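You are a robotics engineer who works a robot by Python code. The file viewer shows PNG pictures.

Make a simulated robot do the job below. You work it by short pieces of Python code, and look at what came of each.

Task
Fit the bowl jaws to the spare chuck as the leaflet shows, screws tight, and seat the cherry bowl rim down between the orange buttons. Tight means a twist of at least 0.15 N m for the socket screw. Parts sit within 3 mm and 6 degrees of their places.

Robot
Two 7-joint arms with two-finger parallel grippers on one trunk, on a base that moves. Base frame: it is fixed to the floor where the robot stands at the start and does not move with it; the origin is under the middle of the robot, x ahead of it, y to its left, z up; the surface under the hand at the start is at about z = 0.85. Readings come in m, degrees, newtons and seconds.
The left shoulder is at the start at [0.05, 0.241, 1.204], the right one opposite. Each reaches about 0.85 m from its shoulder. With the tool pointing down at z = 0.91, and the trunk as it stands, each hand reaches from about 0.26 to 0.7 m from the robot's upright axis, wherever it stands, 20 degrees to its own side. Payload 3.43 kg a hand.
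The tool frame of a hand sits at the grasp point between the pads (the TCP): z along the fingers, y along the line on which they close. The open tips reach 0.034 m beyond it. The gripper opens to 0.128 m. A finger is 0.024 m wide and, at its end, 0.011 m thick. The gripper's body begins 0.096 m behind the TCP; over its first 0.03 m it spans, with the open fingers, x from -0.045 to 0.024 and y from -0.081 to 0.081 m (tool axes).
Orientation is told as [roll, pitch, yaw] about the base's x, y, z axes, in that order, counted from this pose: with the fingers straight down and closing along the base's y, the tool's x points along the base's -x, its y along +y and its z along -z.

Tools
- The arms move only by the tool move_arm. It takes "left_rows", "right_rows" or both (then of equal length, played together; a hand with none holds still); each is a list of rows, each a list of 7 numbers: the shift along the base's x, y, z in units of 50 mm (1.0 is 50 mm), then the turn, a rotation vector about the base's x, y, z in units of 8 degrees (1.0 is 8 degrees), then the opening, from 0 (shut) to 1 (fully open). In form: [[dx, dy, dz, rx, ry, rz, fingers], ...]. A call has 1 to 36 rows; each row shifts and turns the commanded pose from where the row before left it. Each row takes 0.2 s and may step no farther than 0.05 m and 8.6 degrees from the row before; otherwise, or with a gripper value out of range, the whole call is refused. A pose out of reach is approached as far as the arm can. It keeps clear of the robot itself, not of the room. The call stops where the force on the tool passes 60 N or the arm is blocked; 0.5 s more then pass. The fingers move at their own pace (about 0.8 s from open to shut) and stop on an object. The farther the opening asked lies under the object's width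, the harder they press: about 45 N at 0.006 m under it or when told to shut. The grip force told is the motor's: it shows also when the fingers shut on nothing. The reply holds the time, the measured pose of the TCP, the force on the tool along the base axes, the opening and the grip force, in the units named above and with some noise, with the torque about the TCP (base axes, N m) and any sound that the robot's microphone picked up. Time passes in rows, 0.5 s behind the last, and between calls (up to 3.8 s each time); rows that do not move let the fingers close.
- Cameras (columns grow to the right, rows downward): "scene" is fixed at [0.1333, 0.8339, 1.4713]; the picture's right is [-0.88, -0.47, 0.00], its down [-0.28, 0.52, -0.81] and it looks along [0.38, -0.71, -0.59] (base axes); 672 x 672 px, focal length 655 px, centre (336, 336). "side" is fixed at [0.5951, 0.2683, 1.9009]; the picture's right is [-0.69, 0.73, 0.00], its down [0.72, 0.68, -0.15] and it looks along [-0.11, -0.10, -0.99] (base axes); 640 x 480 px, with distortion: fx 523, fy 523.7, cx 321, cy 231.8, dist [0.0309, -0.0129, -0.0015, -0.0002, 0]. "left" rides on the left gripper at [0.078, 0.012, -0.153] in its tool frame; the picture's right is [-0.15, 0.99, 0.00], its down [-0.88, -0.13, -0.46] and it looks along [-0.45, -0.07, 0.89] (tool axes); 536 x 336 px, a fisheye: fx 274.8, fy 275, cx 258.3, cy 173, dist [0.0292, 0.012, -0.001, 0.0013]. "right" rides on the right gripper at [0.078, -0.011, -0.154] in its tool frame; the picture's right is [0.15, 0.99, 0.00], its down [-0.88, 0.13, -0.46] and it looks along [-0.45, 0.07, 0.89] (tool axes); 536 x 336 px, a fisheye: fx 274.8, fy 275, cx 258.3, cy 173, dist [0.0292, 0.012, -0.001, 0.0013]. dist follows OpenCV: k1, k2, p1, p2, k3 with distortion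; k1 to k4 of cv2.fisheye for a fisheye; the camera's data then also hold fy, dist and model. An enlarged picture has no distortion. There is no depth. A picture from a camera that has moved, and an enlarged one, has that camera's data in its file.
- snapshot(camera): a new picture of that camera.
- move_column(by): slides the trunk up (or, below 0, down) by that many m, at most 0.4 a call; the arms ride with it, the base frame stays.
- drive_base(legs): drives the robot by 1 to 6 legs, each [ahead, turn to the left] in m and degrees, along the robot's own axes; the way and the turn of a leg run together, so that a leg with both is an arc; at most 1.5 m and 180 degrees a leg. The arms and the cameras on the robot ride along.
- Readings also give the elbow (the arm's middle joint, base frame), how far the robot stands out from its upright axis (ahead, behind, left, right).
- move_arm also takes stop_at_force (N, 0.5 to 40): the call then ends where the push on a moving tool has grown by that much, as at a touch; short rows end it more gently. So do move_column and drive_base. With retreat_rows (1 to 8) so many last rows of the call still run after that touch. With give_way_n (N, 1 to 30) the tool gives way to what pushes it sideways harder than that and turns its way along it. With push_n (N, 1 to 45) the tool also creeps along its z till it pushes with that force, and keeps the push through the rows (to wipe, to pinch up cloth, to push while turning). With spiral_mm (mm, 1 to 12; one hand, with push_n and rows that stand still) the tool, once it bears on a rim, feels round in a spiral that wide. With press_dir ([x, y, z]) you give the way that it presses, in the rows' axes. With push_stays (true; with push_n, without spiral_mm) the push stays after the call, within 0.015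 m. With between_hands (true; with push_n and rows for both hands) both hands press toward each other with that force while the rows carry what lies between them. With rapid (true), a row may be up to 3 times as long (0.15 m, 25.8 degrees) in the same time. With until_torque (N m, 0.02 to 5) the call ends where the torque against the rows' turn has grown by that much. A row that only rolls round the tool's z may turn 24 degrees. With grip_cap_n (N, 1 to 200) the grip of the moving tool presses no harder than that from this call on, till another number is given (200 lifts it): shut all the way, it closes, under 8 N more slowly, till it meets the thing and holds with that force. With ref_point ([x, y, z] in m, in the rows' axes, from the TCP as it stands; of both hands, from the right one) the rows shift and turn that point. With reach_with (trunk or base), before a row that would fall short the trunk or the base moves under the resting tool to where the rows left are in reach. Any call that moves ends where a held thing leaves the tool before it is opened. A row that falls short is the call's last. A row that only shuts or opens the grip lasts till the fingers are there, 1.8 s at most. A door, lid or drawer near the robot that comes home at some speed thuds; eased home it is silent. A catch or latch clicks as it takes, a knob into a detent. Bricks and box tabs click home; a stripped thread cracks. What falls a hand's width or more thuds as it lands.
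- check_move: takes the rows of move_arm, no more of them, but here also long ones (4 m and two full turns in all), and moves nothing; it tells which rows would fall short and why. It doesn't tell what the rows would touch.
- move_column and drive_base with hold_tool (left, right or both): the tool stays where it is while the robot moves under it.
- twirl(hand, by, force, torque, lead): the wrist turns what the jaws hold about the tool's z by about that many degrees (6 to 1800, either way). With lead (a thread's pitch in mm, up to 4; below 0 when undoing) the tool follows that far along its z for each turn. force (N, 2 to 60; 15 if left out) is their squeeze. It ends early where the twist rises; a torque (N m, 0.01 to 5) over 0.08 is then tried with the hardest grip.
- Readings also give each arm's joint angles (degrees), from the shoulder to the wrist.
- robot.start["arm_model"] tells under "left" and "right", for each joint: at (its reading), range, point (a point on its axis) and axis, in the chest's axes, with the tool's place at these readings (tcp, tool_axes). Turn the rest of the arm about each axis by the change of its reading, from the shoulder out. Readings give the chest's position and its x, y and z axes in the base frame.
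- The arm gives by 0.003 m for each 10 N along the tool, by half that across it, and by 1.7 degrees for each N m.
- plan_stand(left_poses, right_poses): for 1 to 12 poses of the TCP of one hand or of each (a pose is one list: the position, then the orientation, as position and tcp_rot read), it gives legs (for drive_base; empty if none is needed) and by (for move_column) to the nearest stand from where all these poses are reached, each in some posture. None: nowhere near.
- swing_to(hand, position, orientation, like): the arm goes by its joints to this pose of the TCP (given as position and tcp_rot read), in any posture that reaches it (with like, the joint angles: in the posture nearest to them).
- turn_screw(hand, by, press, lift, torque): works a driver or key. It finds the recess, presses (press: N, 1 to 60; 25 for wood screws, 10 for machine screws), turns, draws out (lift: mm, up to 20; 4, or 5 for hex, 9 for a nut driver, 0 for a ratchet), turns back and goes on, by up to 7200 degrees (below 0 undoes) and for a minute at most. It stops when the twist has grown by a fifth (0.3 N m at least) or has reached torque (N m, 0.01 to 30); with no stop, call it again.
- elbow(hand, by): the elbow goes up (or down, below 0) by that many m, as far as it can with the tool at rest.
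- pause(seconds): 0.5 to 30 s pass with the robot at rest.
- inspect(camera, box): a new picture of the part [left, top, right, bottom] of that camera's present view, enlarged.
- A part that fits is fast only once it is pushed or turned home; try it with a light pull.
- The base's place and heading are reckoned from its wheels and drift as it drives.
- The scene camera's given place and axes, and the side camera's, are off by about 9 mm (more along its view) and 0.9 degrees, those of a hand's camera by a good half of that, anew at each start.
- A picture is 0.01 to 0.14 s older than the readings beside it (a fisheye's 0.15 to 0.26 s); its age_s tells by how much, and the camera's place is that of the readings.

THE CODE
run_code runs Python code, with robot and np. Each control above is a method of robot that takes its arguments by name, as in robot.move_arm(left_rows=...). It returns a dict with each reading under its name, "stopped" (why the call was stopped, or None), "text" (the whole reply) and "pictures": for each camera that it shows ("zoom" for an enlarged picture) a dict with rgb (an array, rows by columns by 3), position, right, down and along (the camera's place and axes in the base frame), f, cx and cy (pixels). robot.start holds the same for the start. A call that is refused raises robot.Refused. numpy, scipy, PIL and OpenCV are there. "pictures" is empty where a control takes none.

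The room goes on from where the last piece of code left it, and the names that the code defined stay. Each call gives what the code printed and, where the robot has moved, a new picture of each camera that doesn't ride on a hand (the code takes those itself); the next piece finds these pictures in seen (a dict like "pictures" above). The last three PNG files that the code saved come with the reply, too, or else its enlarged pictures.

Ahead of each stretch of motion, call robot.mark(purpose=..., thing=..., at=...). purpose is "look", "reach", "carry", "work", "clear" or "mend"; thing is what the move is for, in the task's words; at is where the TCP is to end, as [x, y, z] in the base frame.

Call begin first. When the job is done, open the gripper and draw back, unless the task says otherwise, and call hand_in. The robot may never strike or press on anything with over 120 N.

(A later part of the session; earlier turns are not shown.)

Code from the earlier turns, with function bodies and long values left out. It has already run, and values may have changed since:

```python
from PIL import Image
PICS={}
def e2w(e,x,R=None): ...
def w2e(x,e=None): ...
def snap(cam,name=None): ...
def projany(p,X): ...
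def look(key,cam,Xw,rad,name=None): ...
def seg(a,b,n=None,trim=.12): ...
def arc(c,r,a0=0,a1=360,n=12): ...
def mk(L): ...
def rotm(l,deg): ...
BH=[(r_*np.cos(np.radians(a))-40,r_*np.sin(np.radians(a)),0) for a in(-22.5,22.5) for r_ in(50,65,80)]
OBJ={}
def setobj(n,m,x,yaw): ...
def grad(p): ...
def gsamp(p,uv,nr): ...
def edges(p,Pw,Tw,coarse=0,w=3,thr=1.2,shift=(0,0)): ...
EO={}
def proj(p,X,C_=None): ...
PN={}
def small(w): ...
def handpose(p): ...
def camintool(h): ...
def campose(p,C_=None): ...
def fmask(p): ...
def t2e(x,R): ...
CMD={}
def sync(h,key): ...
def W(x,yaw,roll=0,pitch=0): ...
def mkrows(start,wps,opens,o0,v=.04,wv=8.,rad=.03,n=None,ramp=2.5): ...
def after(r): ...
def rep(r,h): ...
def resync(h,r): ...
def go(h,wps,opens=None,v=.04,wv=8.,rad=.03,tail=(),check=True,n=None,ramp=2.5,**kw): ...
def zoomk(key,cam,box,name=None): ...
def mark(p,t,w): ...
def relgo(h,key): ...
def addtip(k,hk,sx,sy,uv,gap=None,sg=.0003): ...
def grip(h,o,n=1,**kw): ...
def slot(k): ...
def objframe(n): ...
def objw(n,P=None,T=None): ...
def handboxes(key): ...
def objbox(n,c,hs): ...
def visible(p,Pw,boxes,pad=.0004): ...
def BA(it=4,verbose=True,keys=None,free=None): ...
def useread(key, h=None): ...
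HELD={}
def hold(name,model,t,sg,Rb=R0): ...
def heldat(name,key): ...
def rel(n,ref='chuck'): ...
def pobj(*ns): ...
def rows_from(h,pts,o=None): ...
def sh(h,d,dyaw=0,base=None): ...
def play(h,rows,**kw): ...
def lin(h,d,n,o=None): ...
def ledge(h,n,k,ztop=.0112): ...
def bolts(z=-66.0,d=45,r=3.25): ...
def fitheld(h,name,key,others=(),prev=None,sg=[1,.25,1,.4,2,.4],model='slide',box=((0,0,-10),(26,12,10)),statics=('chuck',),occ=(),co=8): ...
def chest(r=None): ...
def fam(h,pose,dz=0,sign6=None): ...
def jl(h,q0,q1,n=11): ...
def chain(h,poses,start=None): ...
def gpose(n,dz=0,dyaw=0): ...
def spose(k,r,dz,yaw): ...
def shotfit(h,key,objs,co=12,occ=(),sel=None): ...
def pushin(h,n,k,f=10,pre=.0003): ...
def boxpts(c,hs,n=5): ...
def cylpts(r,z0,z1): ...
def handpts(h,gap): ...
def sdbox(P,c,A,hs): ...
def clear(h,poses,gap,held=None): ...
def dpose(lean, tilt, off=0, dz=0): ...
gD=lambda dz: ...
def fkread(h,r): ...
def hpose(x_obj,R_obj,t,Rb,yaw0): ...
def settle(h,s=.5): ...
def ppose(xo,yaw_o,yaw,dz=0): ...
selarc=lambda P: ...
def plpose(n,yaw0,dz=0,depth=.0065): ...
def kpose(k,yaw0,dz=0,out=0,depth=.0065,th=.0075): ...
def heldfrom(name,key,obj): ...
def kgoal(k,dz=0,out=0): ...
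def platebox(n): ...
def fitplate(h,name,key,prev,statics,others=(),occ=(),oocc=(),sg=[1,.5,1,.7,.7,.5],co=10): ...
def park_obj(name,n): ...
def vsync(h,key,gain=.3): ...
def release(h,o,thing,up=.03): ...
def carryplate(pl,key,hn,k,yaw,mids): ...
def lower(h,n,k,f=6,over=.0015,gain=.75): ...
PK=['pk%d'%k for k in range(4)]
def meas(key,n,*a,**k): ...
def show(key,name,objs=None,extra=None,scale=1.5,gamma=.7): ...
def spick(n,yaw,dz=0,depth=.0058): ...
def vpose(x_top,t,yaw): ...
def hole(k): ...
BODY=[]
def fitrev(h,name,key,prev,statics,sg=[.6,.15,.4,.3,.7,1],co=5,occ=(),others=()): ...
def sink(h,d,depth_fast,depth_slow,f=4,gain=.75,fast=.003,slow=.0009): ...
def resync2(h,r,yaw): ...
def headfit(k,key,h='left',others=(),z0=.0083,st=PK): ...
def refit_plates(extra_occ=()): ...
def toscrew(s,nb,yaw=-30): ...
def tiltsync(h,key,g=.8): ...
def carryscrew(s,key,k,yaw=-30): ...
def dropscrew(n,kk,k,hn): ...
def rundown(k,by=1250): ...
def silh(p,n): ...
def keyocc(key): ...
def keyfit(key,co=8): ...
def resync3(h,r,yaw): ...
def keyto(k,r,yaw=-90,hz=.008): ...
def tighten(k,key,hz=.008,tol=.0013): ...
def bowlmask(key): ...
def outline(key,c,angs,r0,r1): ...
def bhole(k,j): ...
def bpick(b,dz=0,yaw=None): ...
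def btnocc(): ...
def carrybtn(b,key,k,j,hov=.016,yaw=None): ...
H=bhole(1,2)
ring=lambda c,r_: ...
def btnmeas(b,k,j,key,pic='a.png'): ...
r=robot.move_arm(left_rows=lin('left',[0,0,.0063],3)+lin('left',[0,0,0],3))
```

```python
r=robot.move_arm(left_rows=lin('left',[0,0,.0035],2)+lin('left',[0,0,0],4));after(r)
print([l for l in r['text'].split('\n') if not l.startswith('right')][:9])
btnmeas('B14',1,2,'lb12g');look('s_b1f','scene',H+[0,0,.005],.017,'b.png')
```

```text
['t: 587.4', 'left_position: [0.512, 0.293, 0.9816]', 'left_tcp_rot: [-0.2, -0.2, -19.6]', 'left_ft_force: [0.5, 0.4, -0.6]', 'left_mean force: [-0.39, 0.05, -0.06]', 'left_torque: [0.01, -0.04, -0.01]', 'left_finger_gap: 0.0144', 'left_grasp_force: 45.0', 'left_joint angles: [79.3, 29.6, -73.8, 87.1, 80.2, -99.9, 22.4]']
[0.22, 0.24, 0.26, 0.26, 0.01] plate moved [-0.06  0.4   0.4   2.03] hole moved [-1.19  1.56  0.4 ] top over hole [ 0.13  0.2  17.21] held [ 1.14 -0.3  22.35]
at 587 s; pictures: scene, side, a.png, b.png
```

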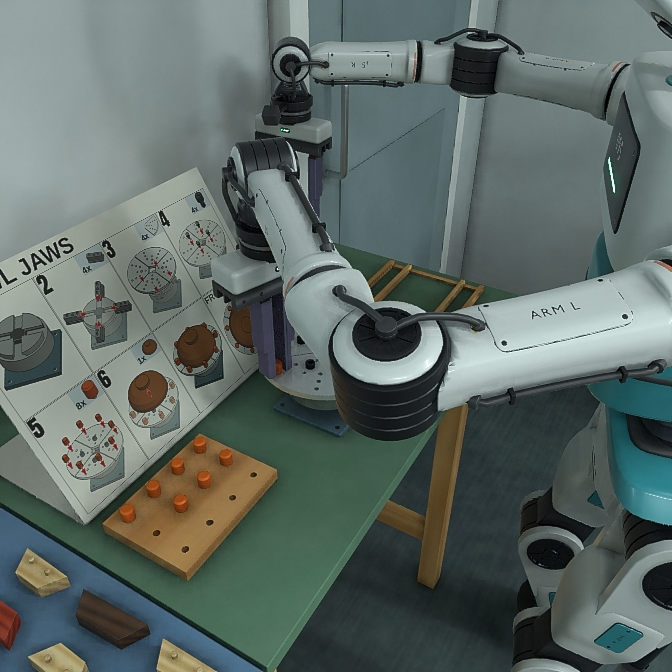

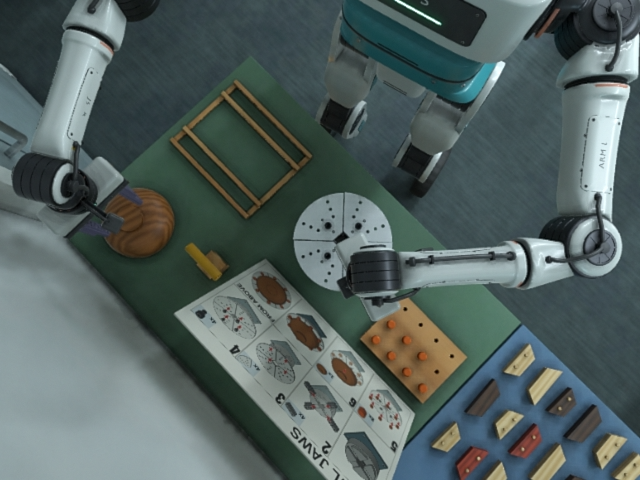

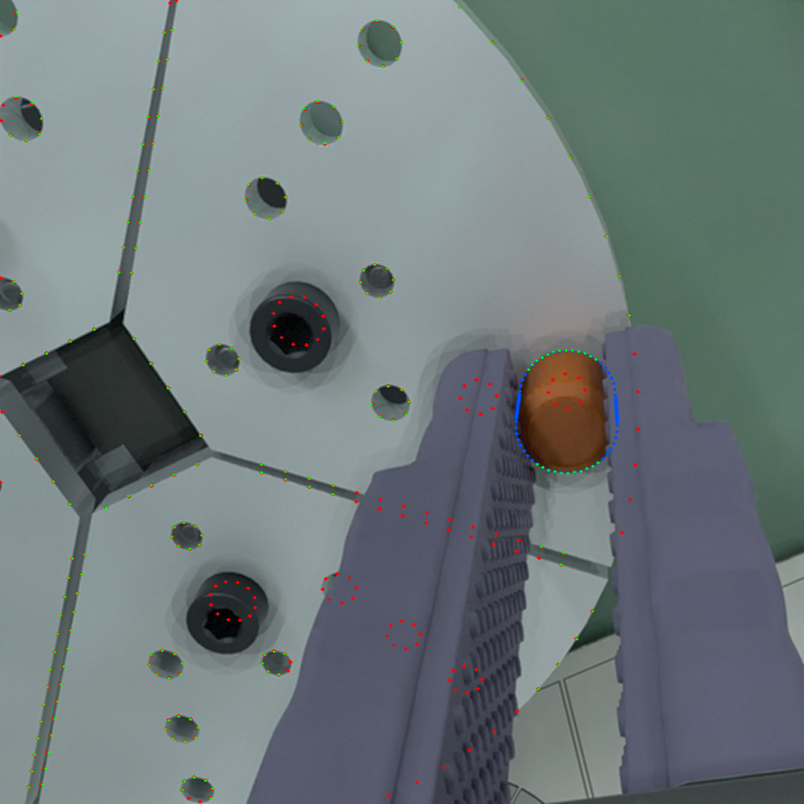

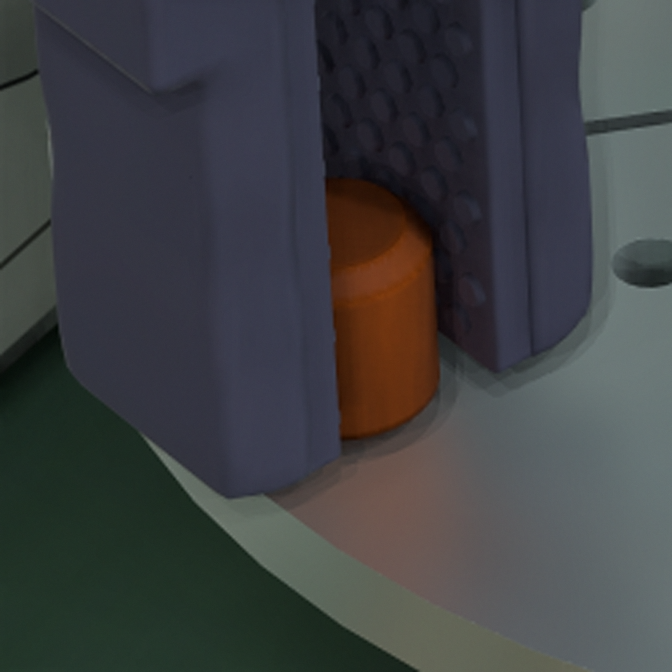

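```python
a_=robot.inspect(camera='scene',box=[15,375,135,495]);Image.fromarray(a_['pictures']['zoom']['rgb']).resize((1008,1008),Image.BICUBIC).save('a.png')
a_=robot.inspect(camera='side',box=[330,365,430,440]);Image.fromarray(a_['pictures']['zoom']['rgb']).rotate(130,expand=True,resample=Image.BICUBIC).save('b.png')
a_=robot.inspect(camera='side',box=[180,280,280,355]);Image.fromarray(a_['pictures']['zoom']['rgb']).rotate(130,expand=True,resample=Image.BICUBIC).save('c.png')
```

```text
at 587 s; pictures: a.png, b.png, c.png
```

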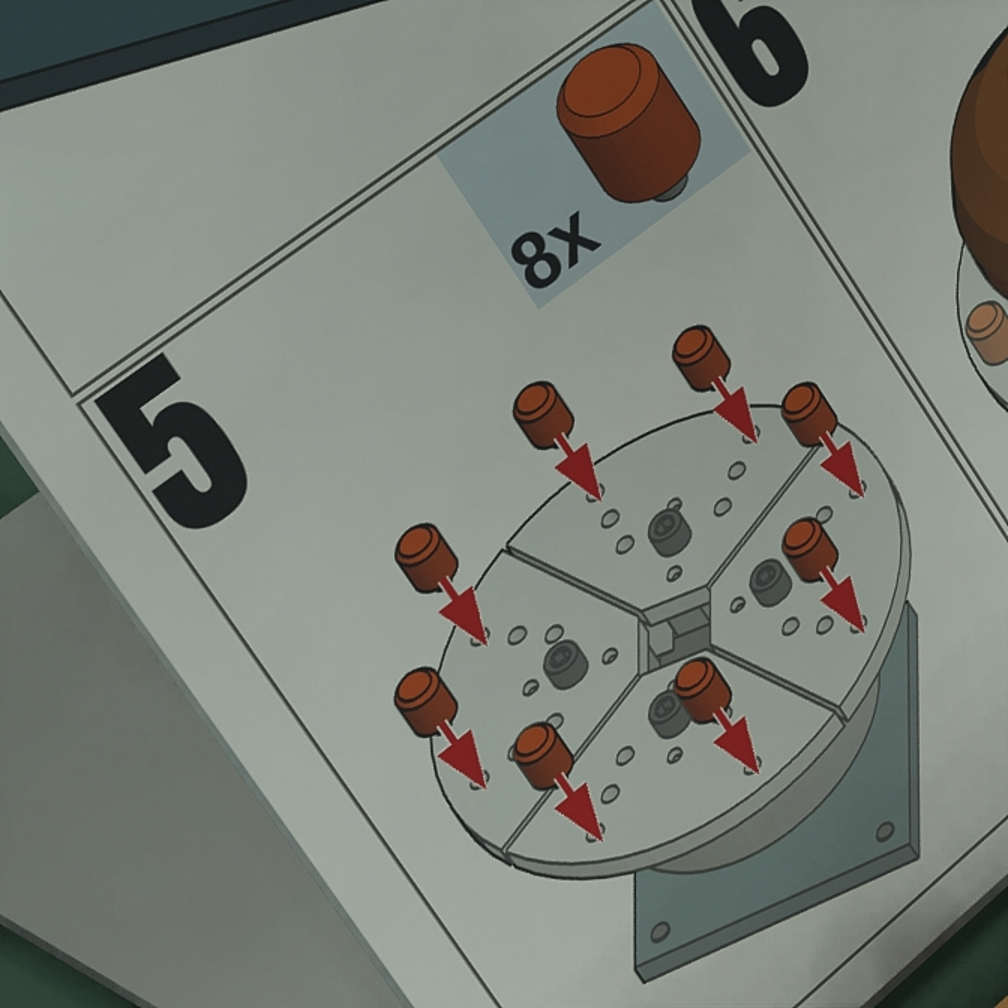

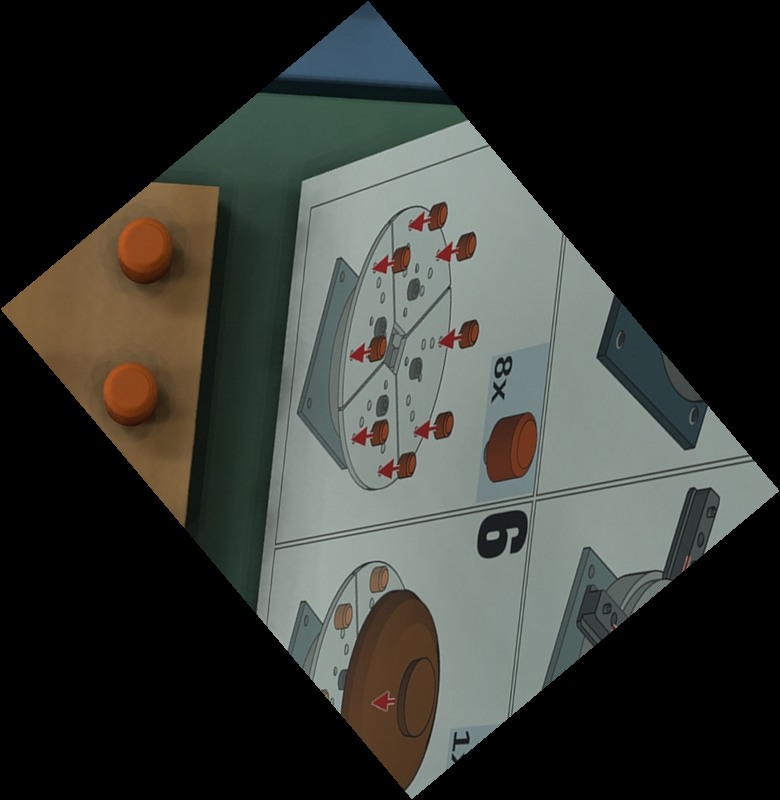

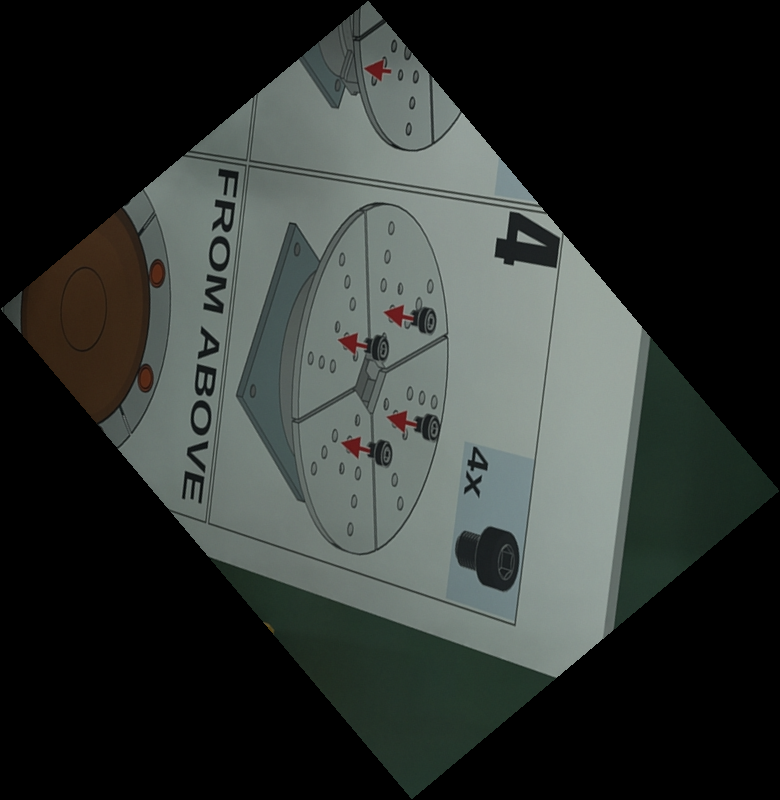

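```python
resync3('left',r,-20)
mark('work','orange button',sh('left',[0,0,-.003]))
r=play('left',lin('left',[0,0,.0045],2)+lin('left',[0,0,0],1)+lin('left',[0,0,-.008],5)+lin('left',[0,0,-.018],9)+lin('left',[0,0,0],2),stop_at_force=28)
print([l for l in r['text'].split('\n') if not l.startswith('right')])
btnmeas('B14',1,2,'lb12h');look('s_b1g','scene',H+[0,0,.005],.017,'b.png')
```

```text
t 591.4 stop=stopped in row 17 (left hand): the force on the tool changed by as much as was asked; the commanded pose now lies on the row's line, as far along as the tool got | err mm [-1.1 -1.2 16.4] deg [ 0.2 -0.6  0.1] F [2.2, -1.4, 3.1] T [-0.01, -0.07, 0.03] gap 0.0144 grip 45.1
   pos [0.5109, 0.2918, 0.9765] q [78.7, 29.6, -73.5, 87.3, 79.3, -99.6, 22.5] chest z 1.2123 {"left joints allow a turn about the tool's z of": [190.0, -150.0], 'stopped in row 17 (left hand)': "the force on the tool changed by as much as was asked; the commanded pose now lies on the row's line, as far along as the tool got"}
['t: 591.4', 'left_position: [0.5109, 0.2918, 0.9765]', 'left_tcp_rot: [0.0, -0.8, -19.5]', 'left_ft_force: [2.2, -1.4, 3.1]', 'left_torque: [-0.01, -0.07, 0.03]', 'left_finger_gap: 0.0144', 'left_grasp_force: 45.1', 'left_joint angles: [78.7, 29.6, -73.5, 87.3, 79.3, -99.6, 22.5]', 'left_elbow: [0.2756, 0.479, 1.1645]', "left joints allow a turn about the tool's z of: [190.0, -150.0]", 'trunk travel left (down, up): [-0.385, 0.016]', 'robot x, y, heading: [0.0488, 0.0362, 13.2]', 'stands out: [0.697, 0.28, 0.447, 0.42]', 'chest position: [0.0479, 0.0354, 1.2123]', 'chest axes: [[0.9731, 0.2305, 0.0004], [-0.2305, 0.9731, 0.0001], [-0.0004, -0.0002, 1.0]]', "stopped in row 17 (left hand): the force on the tool changed by as much as was asked; the commanded pose now lies on the row's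 line, as far along as the tool got"]
[0.13, 0.25, 0.27, 0.27, 0.24] plate moved [0.12 0.64 0.46 0.25] hole moved [-0.01  0.78  0.46] top over hole [ 0.38 -0.12 14.84] held [ 1.27 -0.33 21.79]
at 591 s; pictures: scene, side, a.png, b.png
```

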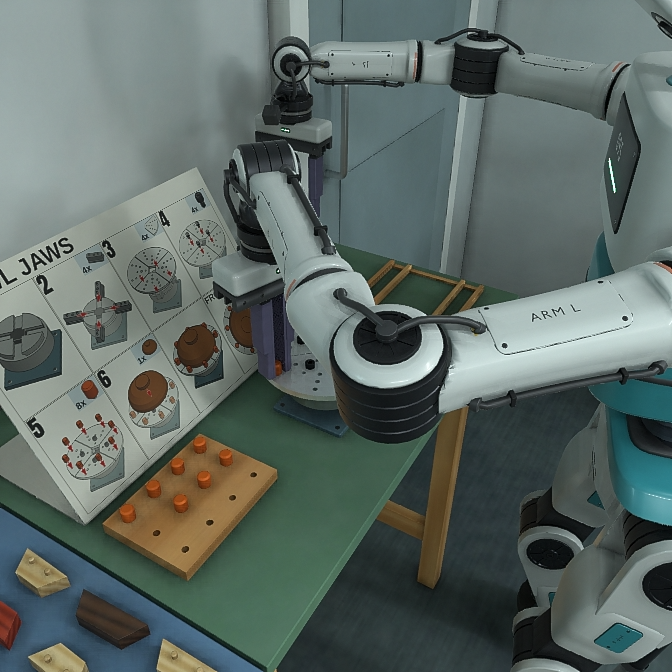

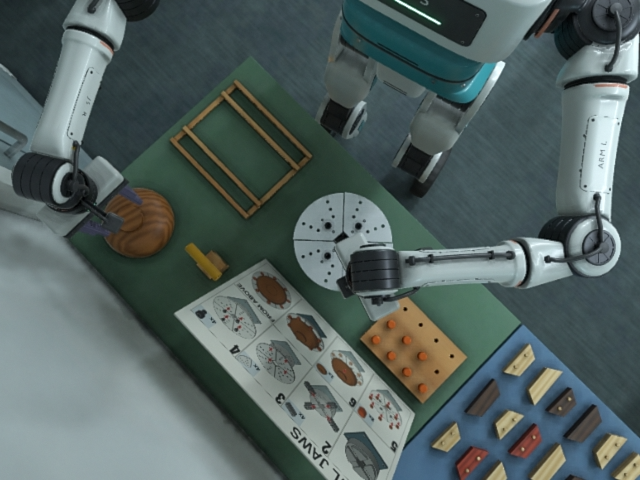

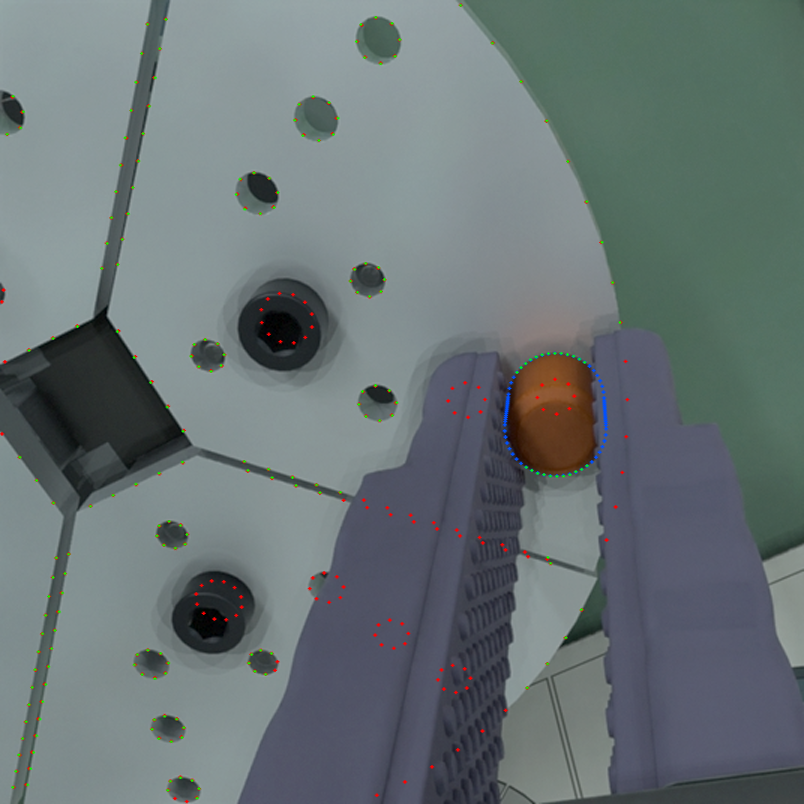

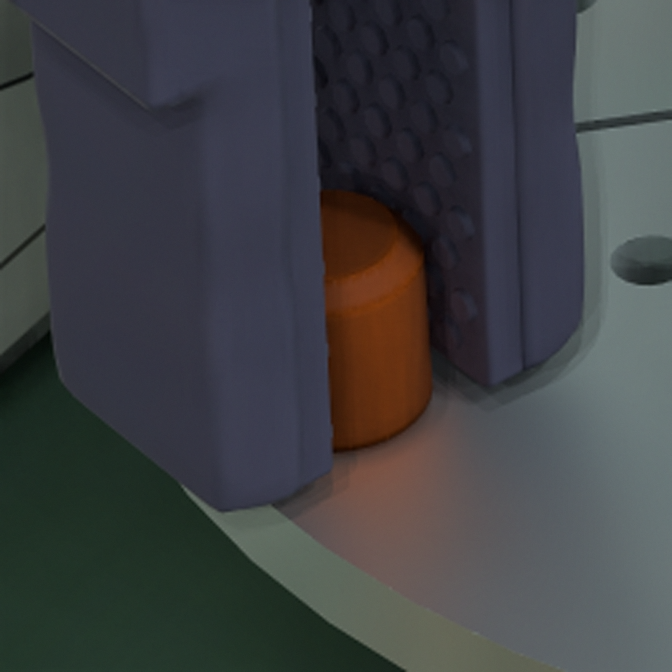

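```python
r=settle('left')
r=robot.move_arm(left_rows=lin('left',[0,0,.0015],1)+lin('left',[0,0,0],4));after(r)
print([l for l in r['text'].split('\n') if not l.startswith('right')][:9])
btnmeas('B14',1,2,'lb12i');look('s_b1h','scene',H+[0,0,.005],.017,'b.png')
```

```text
t 591.9 stop=None | err mm [0.1 0.1 0. ] deg [ 0.2 -0.1  0.1] F [2.8, 0.3, 3.9] T [-0.02, -0.08, 0.02] gap 0.0144 grip 44.9
   pos [0.511, 0.2919, 0.9765] q [78.8, 29.3, -73.6, 87.0, 79.4, -99.8, 22.4] chest z 1.2126 {'left_mean force': [1.33, 0.02, 4.29], 'right_mean force': [-0.06, -0.2, -0.16]}
['t: 592.9', 'left_position: [0.5125, 0.2931, 0.9781]', 'left_tcp_rot: [0.0, 0.0, -19.5]', 'left_ft_force: [0.2, -0.7, 1.0]', 'left_mean force: [0.93, -0.18, 1.19]', 'left_torque: [-0.01, -0.05, -0.01]', 'left_finger_gap: 0.0144', 'left_grasp_force: 44.6', 'left_joint angles: [78.8, 29.3, -73.6, 87.0, 79.6, -100.1, 22.5]']
[0.23, 0.25, 0.26, 0.27, 0.25] plate moved [-0.28  0.7   0.79  1.31] hole moved [-1.01  1.45  0.79] top over hole [ 0.13 -0.06 14.77] held [ 1.2  -0.24 21.84]
at 593 s; pictures: scene, side, a.png, b.png
```

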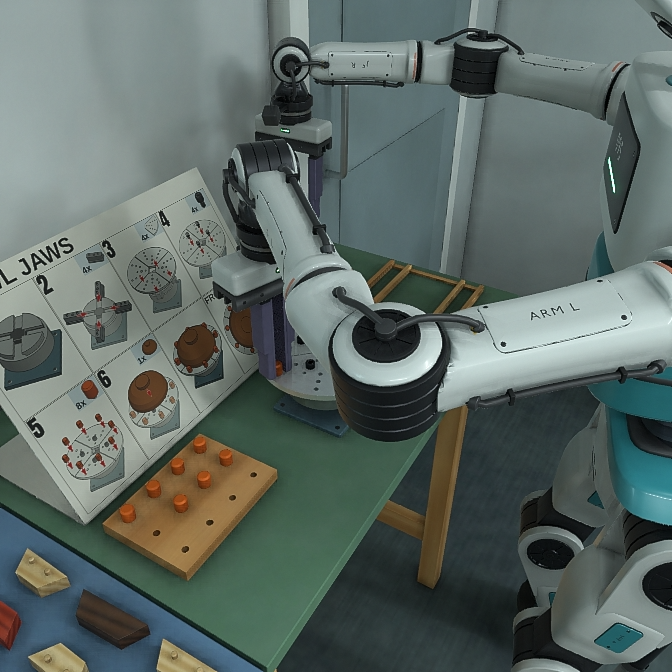

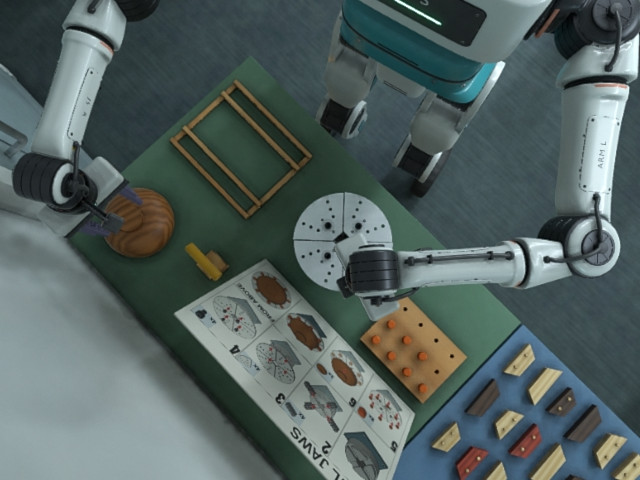

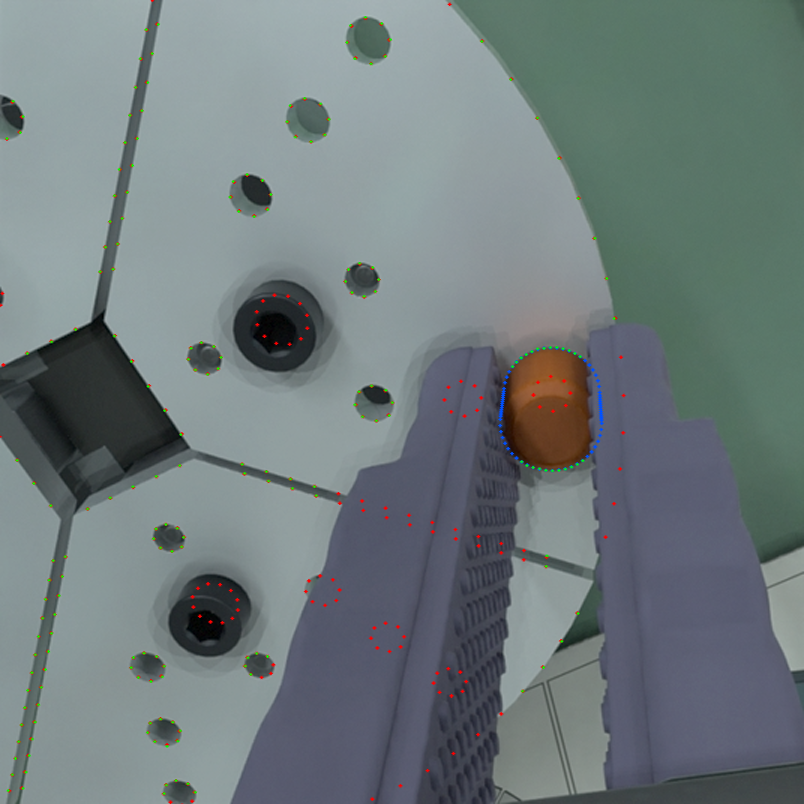

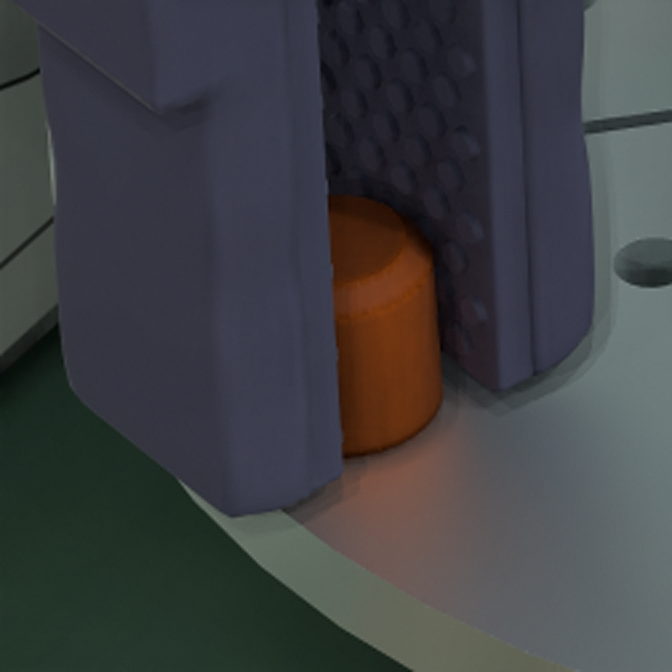

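```python
r=robot.move_arm(left_rows=lin('left',[0,0,.002],1)+lin('left',[0,0,0],4));after(r)
print([l for l in r['text'].split('\n') if not l.startswith('right')][:9])
btnmeas('B14',1,2,'lb12j');look('s_b1i','scene',H+[0,0,.005],.017,'b.png')
```

```text
['t: 594.0', 'left_position: [0.5112, 0.293, 0.9798]', 'left_tcp_rot: [-0.1, 0.1, -19.5]', 'left_ft_force: [-0.5, 0.5, 0.8]', 'left_mean force: [0.14, -0.11, -0.08]', 'left_torque: [0.01, 0.01, -0.01]', 'left_finger_gap: 0.0144', 'left_grasp_force: 45.2', 'left_joint angles: [79.0, 29.2, -73.5, 86.9, 79.7, -100.3, 22.5]']
[0.2, 0.25, 0.27, 0.26, 0.25] plate moved [-0.36  0.35  0.47  1.44] hole moved [-1.16  1.18  0.47] top over hole [ 0.17 -0.31 16.85] held [ 1.22 -0.27 21.78]
at 594 s; pictures: scene, side, a.png, b.png
```

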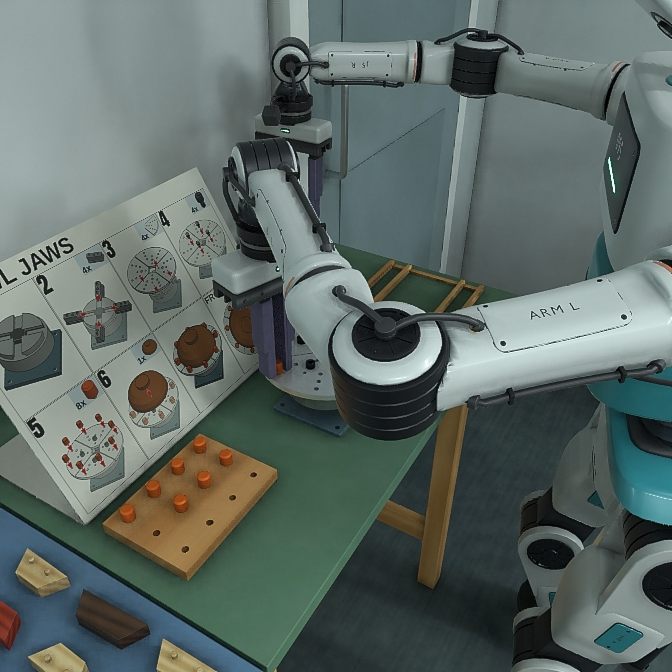

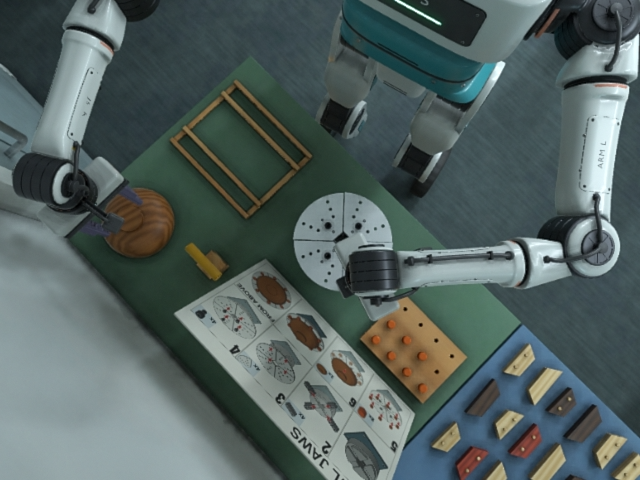

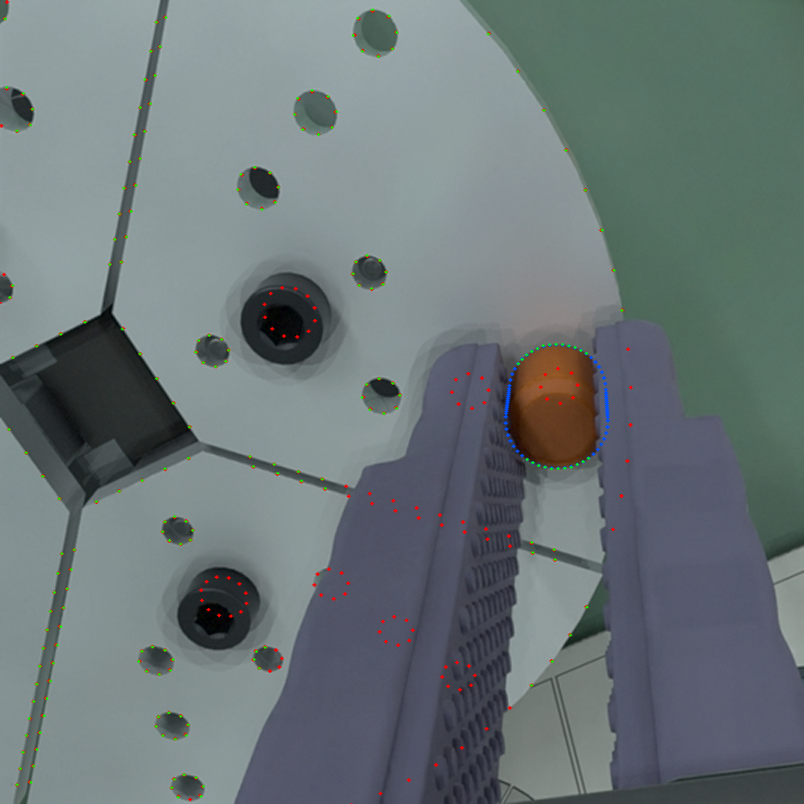

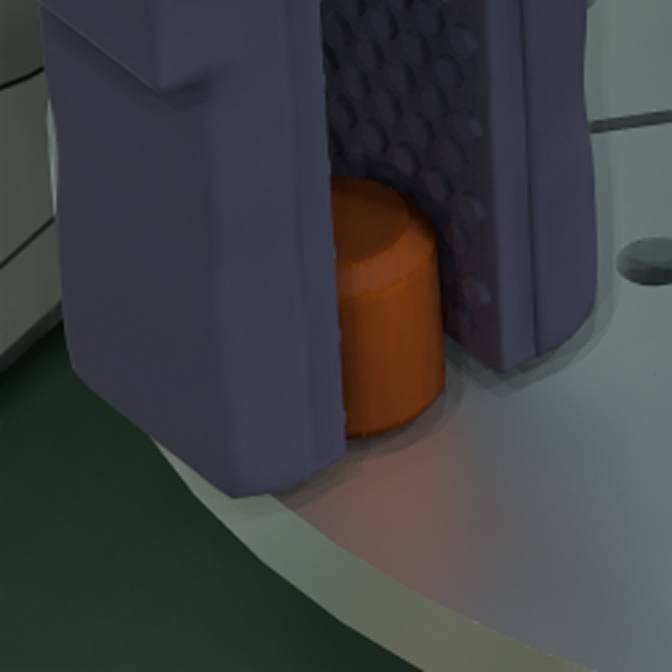

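```python
resync3('left',r,-20);CMD['left'][3:5]=0
mark('work','orange button',sh('left',[0,0,-.002]))
r=play('left',lin('left',[0,0,-.004],2)+lin('left',[0,0,0],1))
def regbtn(k,j):
    nm='btn%d%d'%(k,j);setobj(nm,'button',bhole(k,j)+[0,0,.0148],0);return nm
def tobutton(b,nb):
    g=bpick(b);mark('clear','orange button',sh('left',[0,0,.035]))
    grip('left',.19)
    w1=sh('left',[0,0,.04]);w2=bpick(b,.105);w2[1]-=.015
    mark('reach','orange button',g)
    r=go('left',[w1,w2,bpick(b,.03),g],[.2,.22,.22,.22],v=.035,wv=8.4,rad=[.015,.04,.015])
    return r
r=tobutton('B13',None);r=settle('left')
regbtn(1,2);kp=refit_plates();regbtn(1,2)
key='lB13';look(key,'left',OBJ['B13'][1][:3]+[.0,-.015,0],.055);shotfit('left',key,['B13','B12','B23','B22'],co=14);relgo('left',key);show(key,'a.png')
look('s_b1j','scene',H+[0,0,.005],.03,'b.png')
```

```text
t 595.0 stop=None | err mm [ 0.9 -0.3  1.8] deg [ 0.  -0.1  0. ] F [0.6, -0.4, 1.5] T [0.03, -0.02, 0.03] gap 0.0144 grip 45.0
   pos [0.5121, 0.2927, 0.9776] q [78.7, 29.4, -73.5, 87.1, 79.4, -100.0, 22.5] chest z 1.2126 {"left joints allow a turn about the tool's z of": [190.0, -150.0]}
t 595.8 stop=None | err mm [-1.  -0.5  0.5] deg [ 0.  -0.1  0. ] F [0.0, -0.4, 1.5] T [0.02, 0.0, -0.02] gap 0.0245 grip 0.0
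   pos [0.5102, 0.2925, 0.9763] q [78.5, 29.5, -73.6, 87.4, 79.3, -99.9, 22.7] chest z 1.2126 {'left_mean force': [0.47, 0.21, 1.79], 'right_mean force': [-0.07, -0.36, 0.23], "left joints allow a turn about the tool's z of": [190.0, -150.0]}
t 598.6 stop=None | err mm [-0.3  0.5  0.2] deg [ 0.   0.  -0.1] F [0.5, 0.0, 0.1] T [-0.02, -0.02, 0.01] gap 0.0274 grip 0.1
   pos [0.5248, 0.4811, 0.9032] q [72.3, 41.3, -72.8, 67.9, 75.8, -89.9, -8.4] chest z 1.2129 {"left joints allow a turn about the tool's z of": [160.0, -180.0]}
t 599.1 stop=None | err mm [-0.4  0.4  0.2] deg [-0.1  0.  -0.1] F [-0.5, -0.5, 0.3] T [-0.03, -0.03, -0.02] gap 0.0274 grip 0.1
   pos [0.5247, 0.481, 0.9032] q [72.3, 41.3, -72.8, 68.0, 75.9, -89.9, -8.4] chest z 1.2129 {'left_mean force': [-0.02, 0.22, 0.36], 'right_mean force': [0.07, -0.18, -0.41]}
[(117, 117), (109, 109), (117, 117), (117, 117)] [0.23, 0.19, 0.22, 0.24]
[[39.83, -0.17, -1.06], [-0.07, 39.55, 89.38], [-40.17, -0.11, 178.46], [-0.1, -40.51, -91.53]]
[(76, 76), 0, (37, 37), (33, 33)] {'B13': 0.24, 'B23': 0.28, 'B22': 0.29}
B13 in tool [-0.99 -0.64 23.73] yaw 15.12
B12 in tool [-14.03 -40.66  23.77] yaw 21.15
B23 in tool [-41.02  12.39  23.66] yaw 24.16
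B22 in tool [-54.04 -27.64  23.68] yaw 18.47
vision hand - CMD (mm,deg) [-0.7   0.97  0.23] [-0.09  0.02 -0.1 ]
at 599 s; pictures: scene, side, a.png, b.png
```

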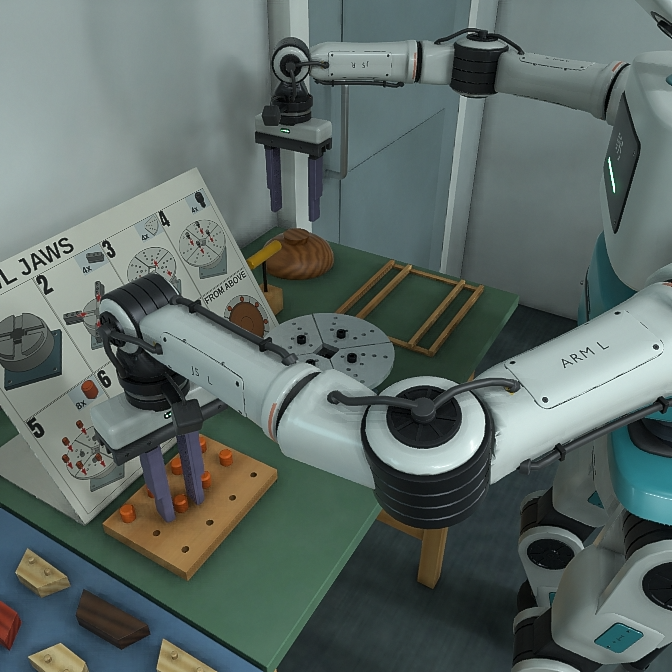

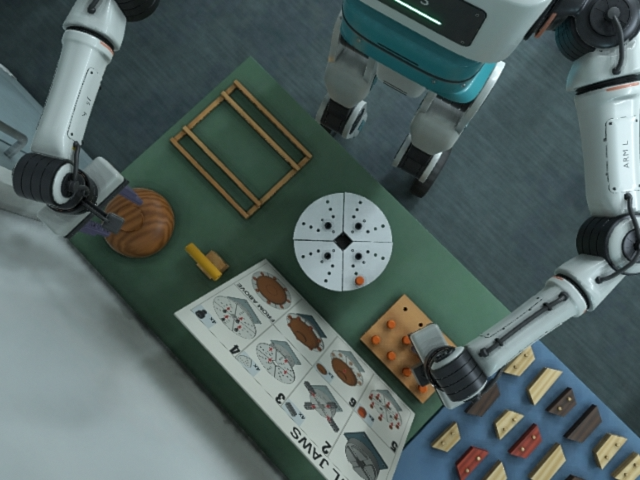

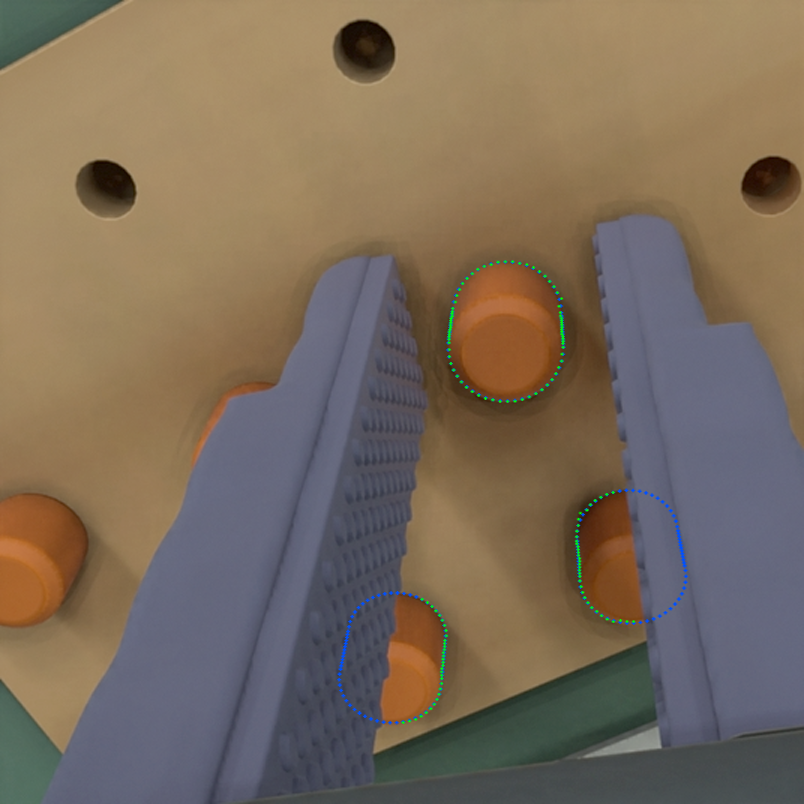

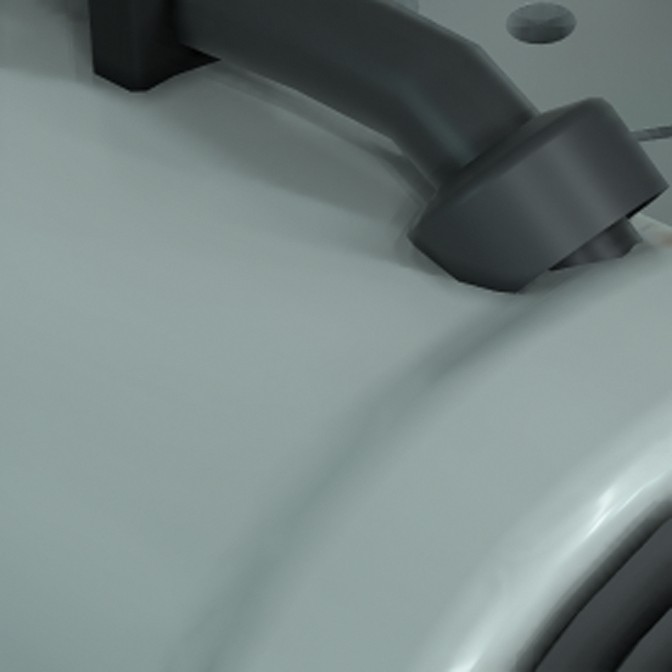

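```python
n,kk=carrybtn('B13',key,1,5,hov=.012)
```

```text
vision hand - CMD (mm,deg) [-0.7   0.97  0.23] [-0.02  0.   -0.1 ]
t 599.9 stop=None | err mm [-0.1  0.2  0.1] deg [-0.  -0.  -0.1] F [0.4, -0.7, 0.2] T [0.01, -0.01, -0.02] gap 0.0138 grip 44.7
   pos [0.5247, 0.4811, 0.9032] q [72.3, 41.3, -72.8, 68.0, 75.9, -89.9, -8.4] chest z 1.2129 {'left_mean force': [-0.05, -0.01, 0.06], 'right_mean force': [0.19, 0.25, 0.02], "left joints allow a turn about the tool's z of": [160.0, -180.0]}
t 602.7 stop=None | err mm [-0.  -0.6 -0.9] deg [-0.1  0.  -0.1] F [0.3, 0.4, 0.0] T [-0.01, -0.03, -0.02] gap 0.0138 grip 44.6
   pos [0.4483, 0.2954, 0.99] q [80.2, 38.4, -75.6, 104.0, 84.6, -99.8, 31.2] chest z 1.2151 {"left joints allow a turn about the tool's z of": [200.0, -140.0]}
t 603.2 stop=None | err mm [-0.  -0.7 -0.4] deg [-0.1  0.  -0.1] F [0.0, 0.1, 0.5] T [-0.02, -0.02, 0.0] gap 0.0138 grip 44.7
   pos [0.4483, 0.2953, 0.9905] q [80.2, 38.3, -75.5, 104.0, 84.6, -99.9, 31.2] chest z 1.2151 {'left_mean force': [0.11, 0.08, 0.03], 'right_mean force': [0.25, -0.02, 0.07]}
[(22, 22), (3, 3), (30, 30), (61, 65), (18, 18)] {'hB13@lb15': 0.24, 'pk0': 0.03, 'pk1': 0.22, 'pk2': 0.25, 'pk3': 0.25}
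held [-1.21 -0.32 23.51 -0.    0.51 -0.  ]
vision hand - CMD (mm,deg) [-0.47 -1.33 -0.95] [-0.01  0.03 -0.16]
top over hole [-0.2929 -1.4251 26.0736]
at 603 s; pictures: scene, side, a.png
```

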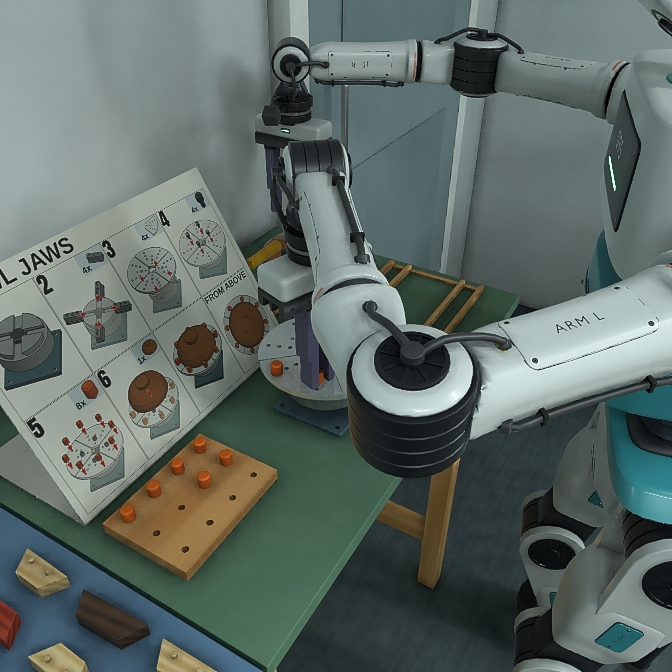

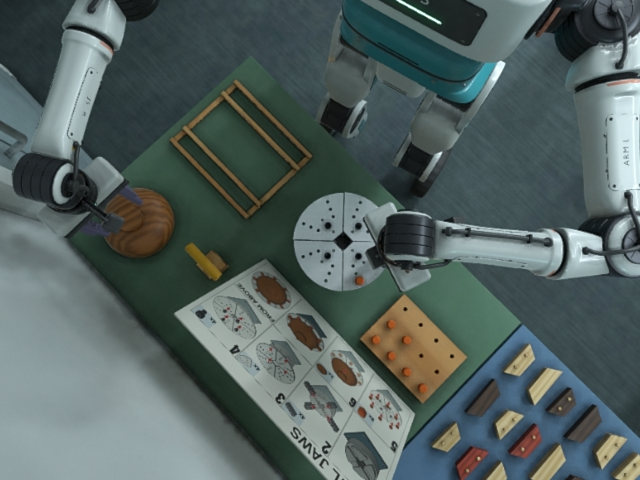

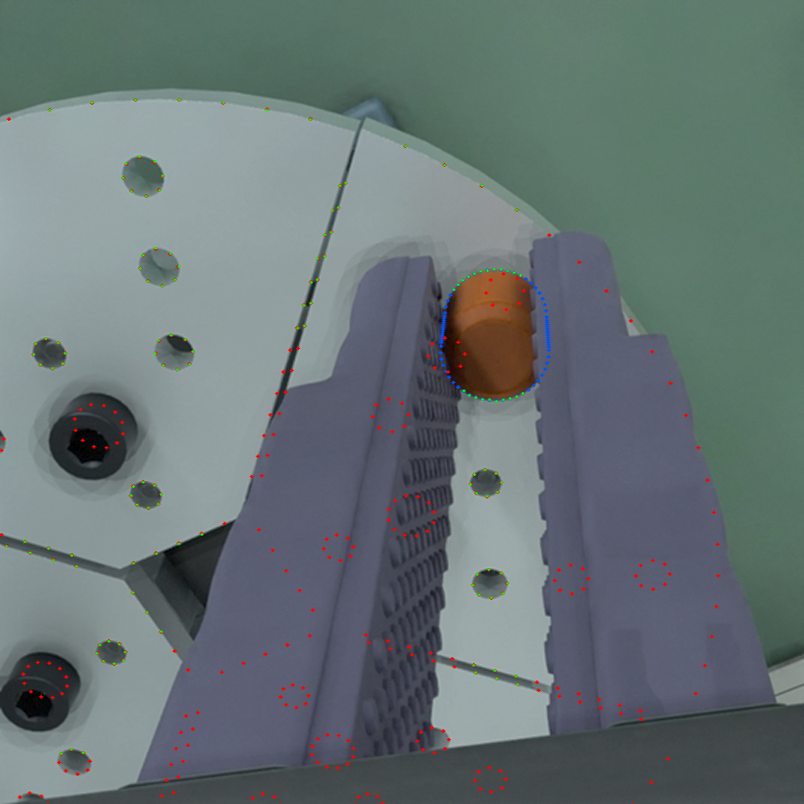

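```python
def seatbtn(b,n,kk,k,j,gain=.7):
    H=bhole(k,j);d=H-objframe(n)[0];dz=-d[2]-.0148
    rows=lin('left',[gain*d[0],gain*d[1],-.001],1)+lin('left',[0,0,-(dz-.001-.0075)],2)+lin('left',[0,0,-.0075],6)+lin('left',[0,0,-.0055],3)+lin('left',[0,0,0],1)
    r=play('left',rows,stop_at_force=10)
    top,H2=btnmeas(b,k,j,kk+'s');return r,top-H2
r,e=seatbtn('B13',n,kk,1,5)
```

```text
t 605.9 stop=stopped in row 11 (left hand): the force on the tool changed by as much as was asked; the commanded pose now lies on the row's line, as far along as the tool got | err mm [ 0.3 -0.2  9.6] deg [-0.1  0.  -0.1] F [-0.4, 0.0, 0.5] T [-0.01, 0.05, 0.0] gap 0.0138 grip 45.2
   pos [0.4488, 0.2968, 0.9837] q [79.5, 38.4, -75.8, 103.5, 83.8, -99.3, 30.6] chest z 1.215 {"left joints allow a turn about the tool's z of": [200.0, -140.0], 'stopped in row 11 (left hand)': "the force on the tool changed by as much as was asked; the commanded pose now lies on the row's line, as far along as the tool got"}
[0.23, 0.03, 0.13, 0.28, 0.05] plate moved [-0.21  0.46  0.63 -1.  ] hole moved [0.41 0.96 0.63] top over hole [ 0.95 -0.57 19.32] held [-1.14 -0.4  22.98]
at 606 s; pictures: scene, side, a.png
```

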